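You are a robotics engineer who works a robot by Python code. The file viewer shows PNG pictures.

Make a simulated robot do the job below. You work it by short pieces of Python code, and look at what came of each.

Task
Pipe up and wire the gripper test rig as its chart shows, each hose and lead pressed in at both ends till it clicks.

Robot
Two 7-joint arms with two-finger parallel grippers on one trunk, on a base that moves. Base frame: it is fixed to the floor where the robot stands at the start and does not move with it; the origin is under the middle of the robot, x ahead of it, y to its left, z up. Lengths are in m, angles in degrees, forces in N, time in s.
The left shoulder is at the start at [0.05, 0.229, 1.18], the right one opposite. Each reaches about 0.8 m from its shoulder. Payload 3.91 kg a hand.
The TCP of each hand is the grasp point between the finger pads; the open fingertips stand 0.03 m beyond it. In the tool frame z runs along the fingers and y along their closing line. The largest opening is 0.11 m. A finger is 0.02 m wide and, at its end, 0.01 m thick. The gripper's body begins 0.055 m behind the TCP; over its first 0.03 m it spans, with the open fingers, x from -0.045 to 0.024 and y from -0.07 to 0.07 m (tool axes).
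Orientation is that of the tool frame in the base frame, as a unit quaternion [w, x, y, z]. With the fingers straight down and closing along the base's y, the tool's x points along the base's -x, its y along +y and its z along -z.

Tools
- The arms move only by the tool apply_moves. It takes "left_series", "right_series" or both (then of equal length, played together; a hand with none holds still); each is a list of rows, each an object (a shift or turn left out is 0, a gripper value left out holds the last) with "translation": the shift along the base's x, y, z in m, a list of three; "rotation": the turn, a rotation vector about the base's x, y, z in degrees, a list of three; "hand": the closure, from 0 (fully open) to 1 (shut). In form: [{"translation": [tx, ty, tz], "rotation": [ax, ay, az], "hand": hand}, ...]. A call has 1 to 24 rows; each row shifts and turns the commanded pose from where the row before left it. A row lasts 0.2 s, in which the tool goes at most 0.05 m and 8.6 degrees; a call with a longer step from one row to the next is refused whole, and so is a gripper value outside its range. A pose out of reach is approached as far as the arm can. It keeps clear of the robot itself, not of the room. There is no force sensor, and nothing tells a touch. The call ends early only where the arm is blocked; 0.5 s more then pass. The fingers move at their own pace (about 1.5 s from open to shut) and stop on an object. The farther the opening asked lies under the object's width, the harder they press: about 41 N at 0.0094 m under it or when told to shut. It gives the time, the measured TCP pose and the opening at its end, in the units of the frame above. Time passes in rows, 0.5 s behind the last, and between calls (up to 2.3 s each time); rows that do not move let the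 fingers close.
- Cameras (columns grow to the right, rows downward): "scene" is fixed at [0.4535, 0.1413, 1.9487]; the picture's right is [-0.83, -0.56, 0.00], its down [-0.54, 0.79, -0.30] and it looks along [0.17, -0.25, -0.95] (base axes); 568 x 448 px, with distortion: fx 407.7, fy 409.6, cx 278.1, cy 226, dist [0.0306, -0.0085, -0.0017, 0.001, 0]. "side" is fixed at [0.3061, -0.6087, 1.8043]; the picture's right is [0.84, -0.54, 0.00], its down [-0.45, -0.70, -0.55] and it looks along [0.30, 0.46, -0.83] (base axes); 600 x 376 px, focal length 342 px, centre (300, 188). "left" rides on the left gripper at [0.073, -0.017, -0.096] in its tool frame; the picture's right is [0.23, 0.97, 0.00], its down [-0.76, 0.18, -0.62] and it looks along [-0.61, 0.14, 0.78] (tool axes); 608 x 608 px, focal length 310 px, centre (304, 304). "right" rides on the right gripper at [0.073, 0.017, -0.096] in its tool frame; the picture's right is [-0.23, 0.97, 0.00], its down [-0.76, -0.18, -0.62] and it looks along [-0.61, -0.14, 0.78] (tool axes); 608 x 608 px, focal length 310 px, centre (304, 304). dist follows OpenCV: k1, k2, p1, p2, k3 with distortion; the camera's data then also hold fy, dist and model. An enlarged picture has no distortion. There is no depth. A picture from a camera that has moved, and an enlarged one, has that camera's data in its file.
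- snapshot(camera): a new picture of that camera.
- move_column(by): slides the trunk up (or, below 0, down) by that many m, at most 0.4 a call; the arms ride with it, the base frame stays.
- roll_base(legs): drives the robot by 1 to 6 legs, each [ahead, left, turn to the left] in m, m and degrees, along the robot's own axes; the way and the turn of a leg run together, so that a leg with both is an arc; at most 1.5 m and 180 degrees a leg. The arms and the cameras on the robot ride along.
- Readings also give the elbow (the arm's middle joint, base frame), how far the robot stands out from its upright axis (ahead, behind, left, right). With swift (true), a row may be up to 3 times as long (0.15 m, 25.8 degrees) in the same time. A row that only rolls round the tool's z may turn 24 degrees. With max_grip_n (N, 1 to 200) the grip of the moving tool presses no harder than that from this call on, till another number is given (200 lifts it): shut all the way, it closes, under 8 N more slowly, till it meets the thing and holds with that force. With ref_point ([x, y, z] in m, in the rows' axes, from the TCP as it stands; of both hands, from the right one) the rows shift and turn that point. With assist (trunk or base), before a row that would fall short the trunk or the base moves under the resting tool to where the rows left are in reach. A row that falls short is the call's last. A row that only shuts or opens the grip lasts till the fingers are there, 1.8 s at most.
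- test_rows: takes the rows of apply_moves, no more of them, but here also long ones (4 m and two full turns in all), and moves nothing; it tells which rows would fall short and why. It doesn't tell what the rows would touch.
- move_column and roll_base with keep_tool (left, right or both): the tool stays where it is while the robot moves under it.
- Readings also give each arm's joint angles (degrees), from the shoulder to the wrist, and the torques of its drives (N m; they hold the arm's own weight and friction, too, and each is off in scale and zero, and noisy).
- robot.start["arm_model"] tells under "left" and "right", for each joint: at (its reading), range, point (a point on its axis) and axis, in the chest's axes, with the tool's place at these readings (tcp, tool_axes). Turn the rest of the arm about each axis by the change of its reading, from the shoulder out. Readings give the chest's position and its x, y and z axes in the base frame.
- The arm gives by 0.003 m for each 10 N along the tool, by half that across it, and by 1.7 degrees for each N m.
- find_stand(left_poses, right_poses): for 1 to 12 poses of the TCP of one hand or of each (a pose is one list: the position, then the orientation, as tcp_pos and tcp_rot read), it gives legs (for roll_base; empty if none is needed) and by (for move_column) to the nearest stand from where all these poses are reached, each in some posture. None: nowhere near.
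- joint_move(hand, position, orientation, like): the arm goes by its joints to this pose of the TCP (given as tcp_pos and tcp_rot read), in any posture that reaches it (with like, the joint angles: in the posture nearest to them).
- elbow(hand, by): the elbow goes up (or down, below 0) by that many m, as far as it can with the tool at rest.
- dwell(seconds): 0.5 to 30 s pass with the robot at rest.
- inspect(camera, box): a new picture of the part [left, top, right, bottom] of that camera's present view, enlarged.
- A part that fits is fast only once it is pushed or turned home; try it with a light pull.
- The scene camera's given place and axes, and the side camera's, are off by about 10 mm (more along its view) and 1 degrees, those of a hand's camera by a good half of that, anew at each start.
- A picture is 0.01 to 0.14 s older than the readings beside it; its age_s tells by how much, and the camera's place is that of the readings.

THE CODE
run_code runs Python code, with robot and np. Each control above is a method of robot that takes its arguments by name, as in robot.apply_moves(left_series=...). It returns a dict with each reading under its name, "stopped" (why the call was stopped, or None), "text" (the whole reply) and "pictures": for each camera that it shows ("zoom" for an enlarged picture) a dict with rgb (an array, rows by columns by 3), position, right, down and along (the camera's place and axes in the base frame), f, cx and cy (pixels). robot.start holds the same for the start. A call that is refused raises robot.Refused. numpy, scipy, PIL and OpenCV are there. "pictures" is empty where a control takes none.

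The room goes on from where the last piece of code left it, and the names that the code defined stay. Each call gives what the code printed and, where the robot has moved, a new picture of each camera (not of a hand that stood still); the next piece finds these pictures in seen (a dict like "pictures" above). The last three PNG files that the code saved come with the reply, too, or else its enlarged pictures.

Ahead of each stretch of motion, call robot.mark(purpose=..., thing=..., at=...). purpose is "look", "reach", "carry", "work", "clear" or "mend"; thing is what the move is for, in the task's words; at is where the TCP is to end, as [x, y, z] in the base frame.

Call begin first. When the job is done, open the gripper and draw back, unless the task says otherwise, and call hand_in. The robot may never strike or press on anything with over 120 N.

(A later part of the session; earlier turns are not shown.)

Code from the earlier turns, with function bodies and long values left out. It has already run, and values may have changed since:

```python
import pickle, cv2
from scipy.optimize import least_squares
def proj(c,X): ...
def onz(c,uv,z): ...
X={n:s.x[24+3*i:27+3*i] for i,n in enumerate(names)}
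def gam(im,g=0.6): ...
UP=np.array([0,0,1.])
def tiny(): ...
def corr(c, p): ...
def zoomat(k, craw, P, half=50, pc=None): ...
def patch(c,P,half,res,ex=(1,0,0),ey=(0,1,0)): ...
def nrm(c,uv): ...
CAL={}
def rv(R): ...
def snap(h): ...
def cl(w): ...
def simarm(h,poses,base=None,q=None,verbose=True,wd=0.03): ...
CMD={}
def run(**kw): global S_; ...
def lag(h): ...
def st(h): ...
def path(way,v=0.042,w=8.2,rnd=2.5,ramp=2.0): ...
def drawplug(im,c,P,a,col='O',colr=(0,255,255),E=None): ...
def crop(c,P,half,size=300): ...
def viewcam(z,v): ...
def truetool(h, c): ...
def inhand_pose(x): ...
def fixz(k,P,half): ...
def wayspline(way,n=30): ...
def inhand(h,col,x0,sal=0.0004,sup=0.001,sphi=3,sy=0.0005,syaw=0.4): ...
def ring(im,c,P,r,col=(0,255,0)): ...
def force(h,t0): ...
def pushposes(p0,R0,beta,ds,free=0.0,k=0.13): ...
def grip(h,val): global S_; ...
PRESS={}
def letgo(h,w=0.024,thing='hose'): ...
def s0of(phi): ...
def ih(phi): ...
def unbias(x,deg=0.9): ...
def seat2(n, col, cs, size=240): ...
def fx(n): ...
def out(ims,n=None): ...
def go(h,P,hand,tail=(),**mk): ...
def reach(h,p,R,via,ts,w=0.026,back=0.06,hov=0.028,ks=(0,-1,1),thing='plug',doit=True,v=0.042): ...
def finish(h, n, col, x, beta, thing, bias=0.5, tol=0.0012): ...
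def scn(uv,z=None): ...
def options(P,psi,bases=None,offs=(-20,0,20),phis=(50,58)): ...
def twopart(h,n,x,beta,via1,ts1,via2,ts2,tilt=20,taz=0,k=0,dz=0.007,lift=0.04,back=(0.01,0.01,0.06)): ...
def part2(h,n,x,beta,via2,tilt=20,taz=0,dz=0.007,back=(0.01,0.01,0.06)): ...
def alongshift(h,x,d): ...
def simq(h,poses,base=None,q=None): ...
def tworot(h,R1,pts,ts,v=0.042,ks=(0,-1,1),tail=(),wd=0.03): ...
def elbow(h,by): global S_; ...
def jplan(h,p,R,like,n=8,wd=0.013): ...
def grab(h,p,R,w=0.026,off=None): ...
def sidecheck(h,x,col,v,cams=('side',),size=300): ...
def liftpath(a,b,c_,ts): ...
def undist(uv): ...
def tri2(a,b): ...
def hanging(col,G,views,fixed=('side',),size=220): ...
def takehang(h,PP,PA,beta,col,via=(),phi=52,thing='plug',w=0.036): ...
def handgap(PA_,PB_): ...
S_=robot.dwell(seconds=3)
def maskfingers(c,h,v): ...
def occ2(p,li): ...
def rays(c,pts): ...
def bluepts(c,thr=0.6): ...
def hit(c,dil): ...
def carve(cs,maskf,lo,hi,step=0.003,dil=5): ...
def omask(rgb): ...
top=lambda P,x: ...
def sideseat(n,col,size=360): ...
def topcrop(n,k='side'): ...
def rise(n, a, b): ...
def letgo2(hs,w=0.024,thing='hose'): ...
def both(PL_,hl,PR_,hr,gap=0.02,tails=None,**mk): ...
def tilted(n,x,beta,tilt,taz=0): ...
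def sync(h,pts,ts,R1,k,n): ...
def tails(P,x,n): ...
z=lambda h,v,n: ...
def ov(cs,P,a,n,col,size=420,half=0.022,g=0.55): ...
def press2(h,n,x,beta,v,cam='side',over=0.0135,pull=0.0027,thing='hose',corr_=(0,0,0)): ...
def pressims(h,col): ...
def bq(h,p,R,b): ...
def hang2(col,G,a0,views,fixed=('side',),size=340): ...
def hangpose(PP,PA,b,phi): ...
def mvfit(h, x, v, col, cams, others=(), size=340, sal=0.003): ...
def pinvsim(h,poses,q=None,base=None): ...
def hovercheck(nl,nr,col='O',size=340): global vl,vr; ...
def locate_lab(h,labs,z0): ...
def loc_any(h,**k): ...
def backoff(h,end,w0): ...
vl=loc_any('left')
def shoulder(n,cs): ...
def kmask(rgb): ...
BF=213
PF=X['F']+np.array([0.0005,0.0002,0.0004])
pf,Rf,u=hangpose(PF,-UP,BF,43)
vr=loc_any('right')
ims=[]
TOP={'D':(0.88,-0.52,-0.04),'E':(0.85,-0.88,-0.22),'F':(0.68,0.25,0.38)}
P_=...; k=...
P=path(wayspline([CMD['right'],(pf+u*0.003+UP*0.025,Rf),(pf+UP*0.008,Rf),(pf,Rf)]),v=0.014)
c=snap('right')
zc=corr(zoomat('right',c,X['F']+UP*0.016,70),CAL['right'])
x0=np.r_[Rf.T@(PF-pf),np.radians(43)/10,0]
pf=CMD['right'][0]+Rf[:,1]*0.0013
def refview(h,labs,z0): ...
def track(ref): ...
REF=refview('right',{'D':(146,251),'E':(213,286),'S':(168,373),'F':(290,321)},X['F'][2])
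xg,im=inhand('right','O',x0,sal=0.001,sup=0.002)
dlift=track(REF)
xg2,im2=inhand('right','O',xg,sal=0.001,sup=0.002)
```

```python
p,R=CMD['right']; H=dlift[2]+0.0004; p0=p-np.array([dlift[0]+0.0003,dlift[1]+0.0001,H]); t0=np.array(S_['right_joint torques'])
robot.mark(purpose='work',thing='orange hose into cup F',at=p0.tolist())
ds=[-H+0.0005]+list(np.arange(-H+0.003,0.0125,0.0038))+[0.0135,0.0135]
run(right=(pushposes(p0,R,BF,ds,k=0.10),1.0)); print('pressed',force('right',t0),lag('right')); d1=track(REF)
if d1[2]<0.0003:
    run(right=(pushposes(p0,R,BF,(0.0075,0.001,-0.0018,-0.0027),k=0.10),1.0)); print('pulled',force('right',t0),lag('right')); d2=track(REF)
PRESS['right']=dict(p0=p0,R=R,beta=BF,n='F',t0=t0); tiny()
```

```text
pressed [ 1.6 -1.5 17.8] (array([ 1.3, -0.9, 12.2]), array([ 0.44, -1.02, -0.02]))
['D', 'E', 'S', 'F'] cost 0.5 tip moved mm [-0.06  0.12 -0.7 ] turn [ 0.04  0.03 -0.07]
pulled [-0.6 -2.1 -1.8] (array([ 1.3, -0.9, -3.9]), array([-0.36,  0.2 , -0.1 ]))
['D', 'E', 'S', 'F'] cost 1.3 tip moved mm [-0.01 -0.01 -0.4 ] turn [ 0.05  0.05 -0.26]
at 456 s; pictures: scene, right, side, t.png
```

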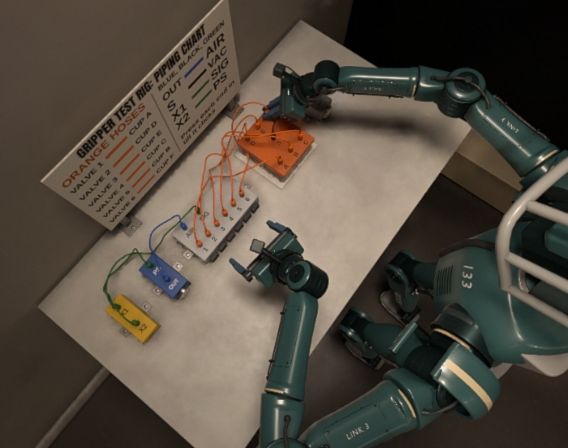

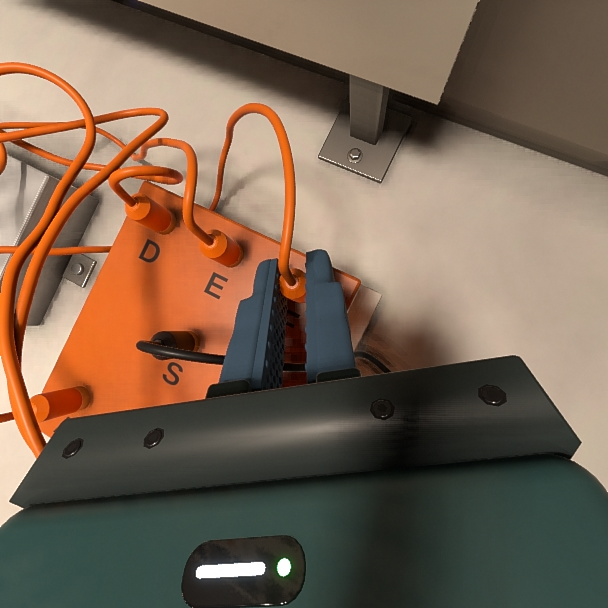

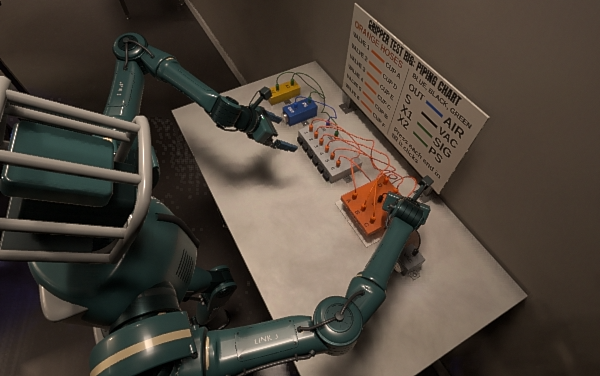

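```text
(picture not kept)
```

```python
letgo('right',w=0.025,thing='orange hose at cup F')
p,R=CMD['right']
P=path(wayspline([CMD['right'],(p+u*0.005+UP*0.028,R),(p+u*0.018+UP*0.056,R),(p+u*0.06+UP*0.088,R),(np.array([0.68,-0.44,1.09]),R),(np.array([0.595,-0.485,1.075]),R)],40),v=0.034); simarm('right',P,wd=0.025)
hs=[cl(0.025) if np.linalg.norm(a-p)<0.10 else 0.0 for a,_ in P]
go('right',P+[P[-1]]*2,hs,purpose='clear',thing='the finished rig',at=P[-1][0].tolist())
vr=loc_any('right'); ims=[]
for n in 'ABCDEF': shoulder(n,fx(n)+[viewcam(c,v) for v in (vr,vl) for c in [zoomat(v['k'],v['raw'],X[n]+UP*0.016,50)] if c is not None])
for n in ['A','B','C','D','E','F','S','VAC']:
    c=zoomat('right',vr['raw'],X[n]+UP*0.006,50)
    if c is not None: i=gam(crop(viewcam(c,vr),X[n]+UP*0.004,0.014,300)['rgb'],0.7).copy(); cv2.putText(i,n,(5,25),0,0.8,(0,255,0),2); ims.append(i)
out(ims,4)
```

```text
right 12 rows; min margin [ 72.  39.  51.  30.  73.  63. 161.] end [ 97.  68. -91. 114. -90.  51.   7.] {'fing': ('plugF', 3, 0), 'body': ('plugC', 29, 0), 'cam': ('chart', 97, 0), 'wrist': ('plugC', 64, 0)}
test: every row is in reach
t 460.2 right [0.594, -0.4847, 1.0754] lag [-1.   0.3  0.4] [-0.05 -0.2  -0.09] w 0.1101 q [104.7, 67.5, -100.1, 114.4, -89.0, 48.0, 7.8] elb [0.2402, -0.728, 1.2086] cz 1.1762
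right A[[0.9, 0.8], [0.9, 0.6]] B[[0.9, 0.8], [0.9, 0.6]] S[[0.9, 0.8]] cost 0.4 true-cmd [-0.66  1.19  0.68]
A [0.66 0.64 0.08] 45 sd [0.05 0.05 0.05]
B [1.03 0.43 0.07] 45 sd [0.05 0.04 0.06]
C [0.96 1.02 0.22] 43 sd [0.06 0.04 0.07]
D [ 1.57 -0.25 -0.99] 24 sd [0.15 0.09 0.13]
E [ 1.22 -0.79 -0.93] 36 sd [0.06 0.08 0.06]
F [0.35 0.7  0.04] 30 sd [0.09 0.05 0.12]
at 460 s; pictures: scene, right, side, a.png
```

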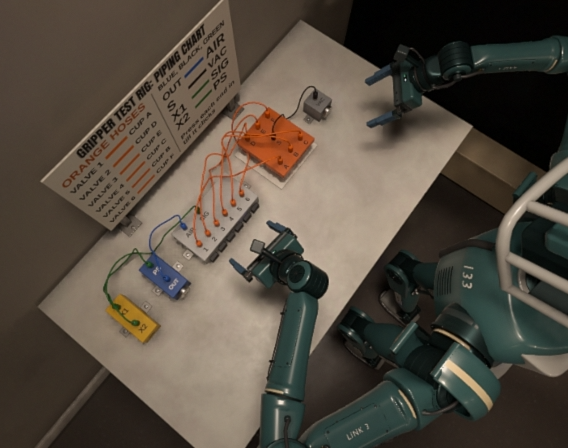

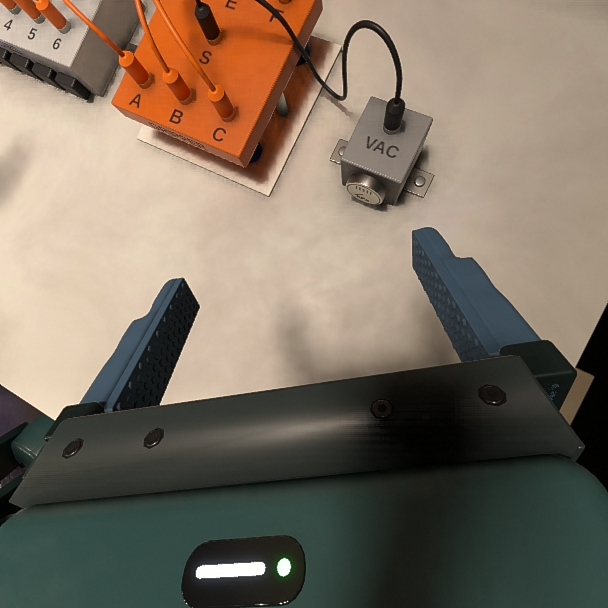

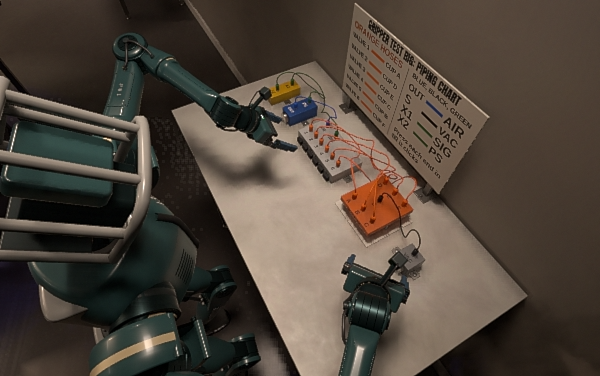

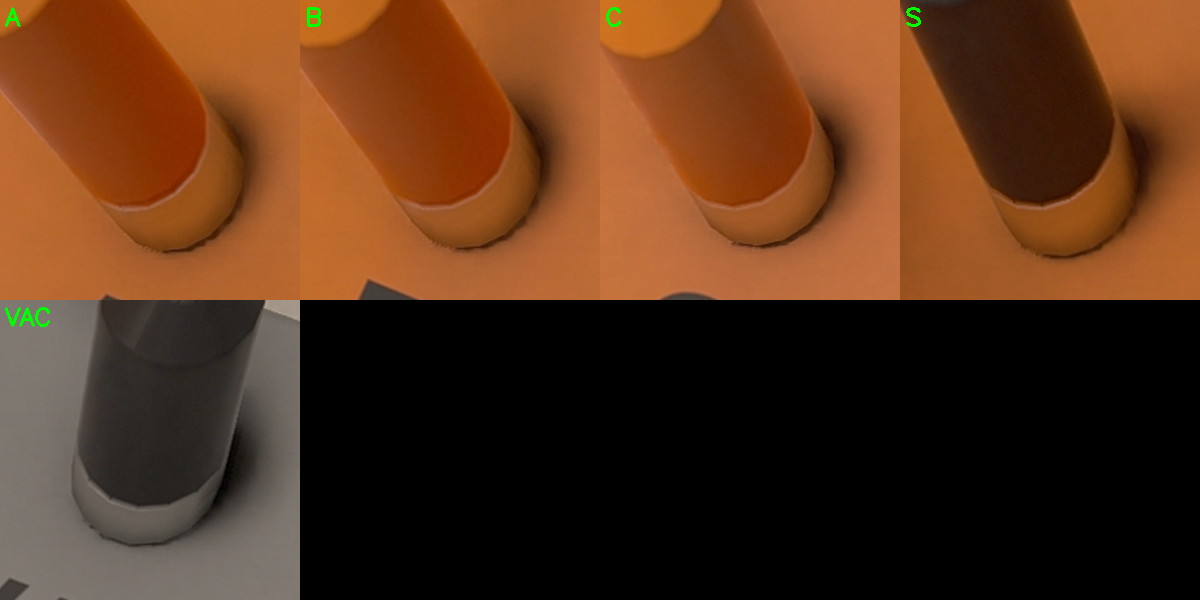

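```python
ims=[]
for k in (1,0):
    for n in 'DEF':
        c=crop(fx(n)[k],X[n]+UP*0.012,0.024,400); im=drawplug(gam(c['rgb'],0.7).copy(),c,X[n],-UP,'O') if k==0 else gam(c['rgb'],0.7).copy()
        if k==1:
            for t in np.linspace(0,2*np.pi,16,endpoint=False):
                q=proj(c,X[n]+np.array([0.007*np.cos(t),0.007*np.sin(t),0.024]))-0.5; cv2.circle(im,(int(round(q[0])),int(round(q[1]))),1,(0,255,255),-1)
        cv2.putText(im,n,(5,25),0,0.8,(0,255,0),2); ims.append(im)
for n in 'BCDEF': shoulder(n,fx(n))
out(ims,3)
```

```text
B [1.05 0.42 0.05] 30 sd [0.08 0.04 0.11]
C [1.03 1.04 0.14] 28 sd [0.08 0.04 0.11]
D [ 3.03  0.61 -3.13] 20 sd [0.13 0.05 0.16]
E [ 0.66 -0.89  0.05] 29 sd [0.14 0.08 0.18]
F [ 0.37  0.67 -0.01] 30 sd [0.08 0.05 0.13]
at 460 s; pictures: a.png
```

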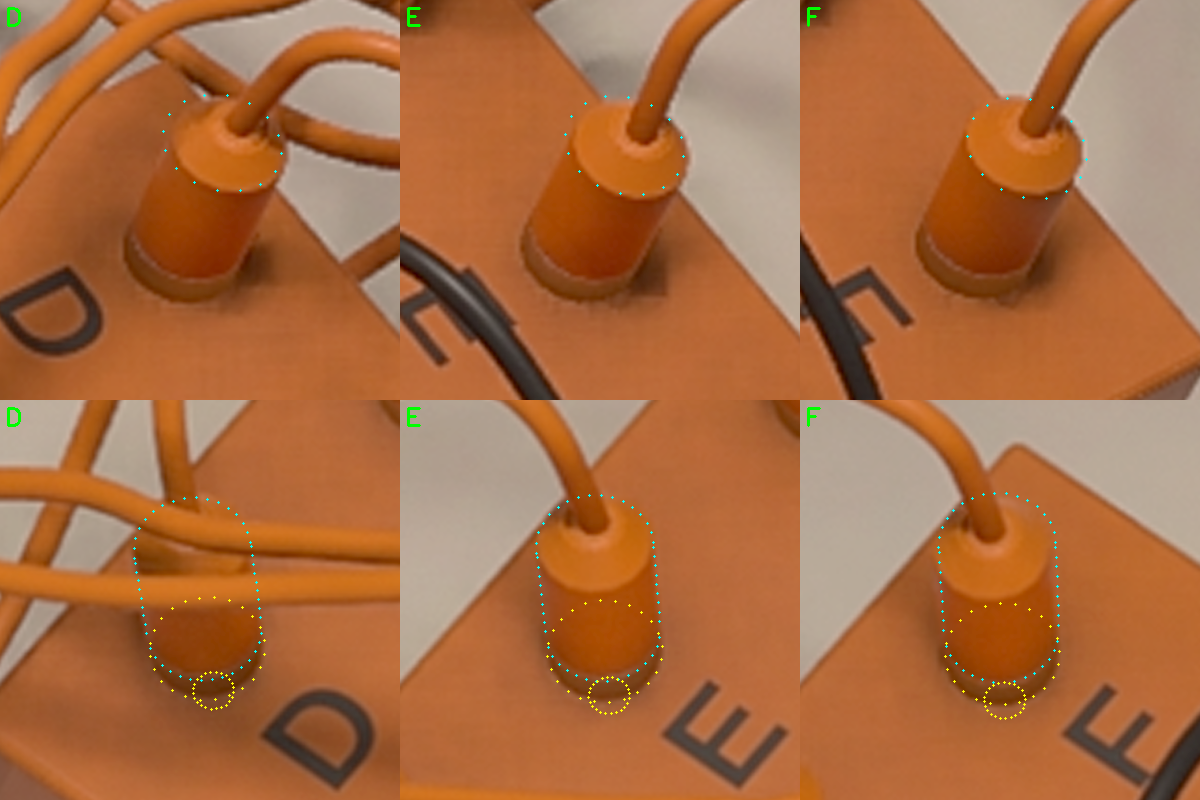

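Request:
hand_in()

```text
Handed in.
```

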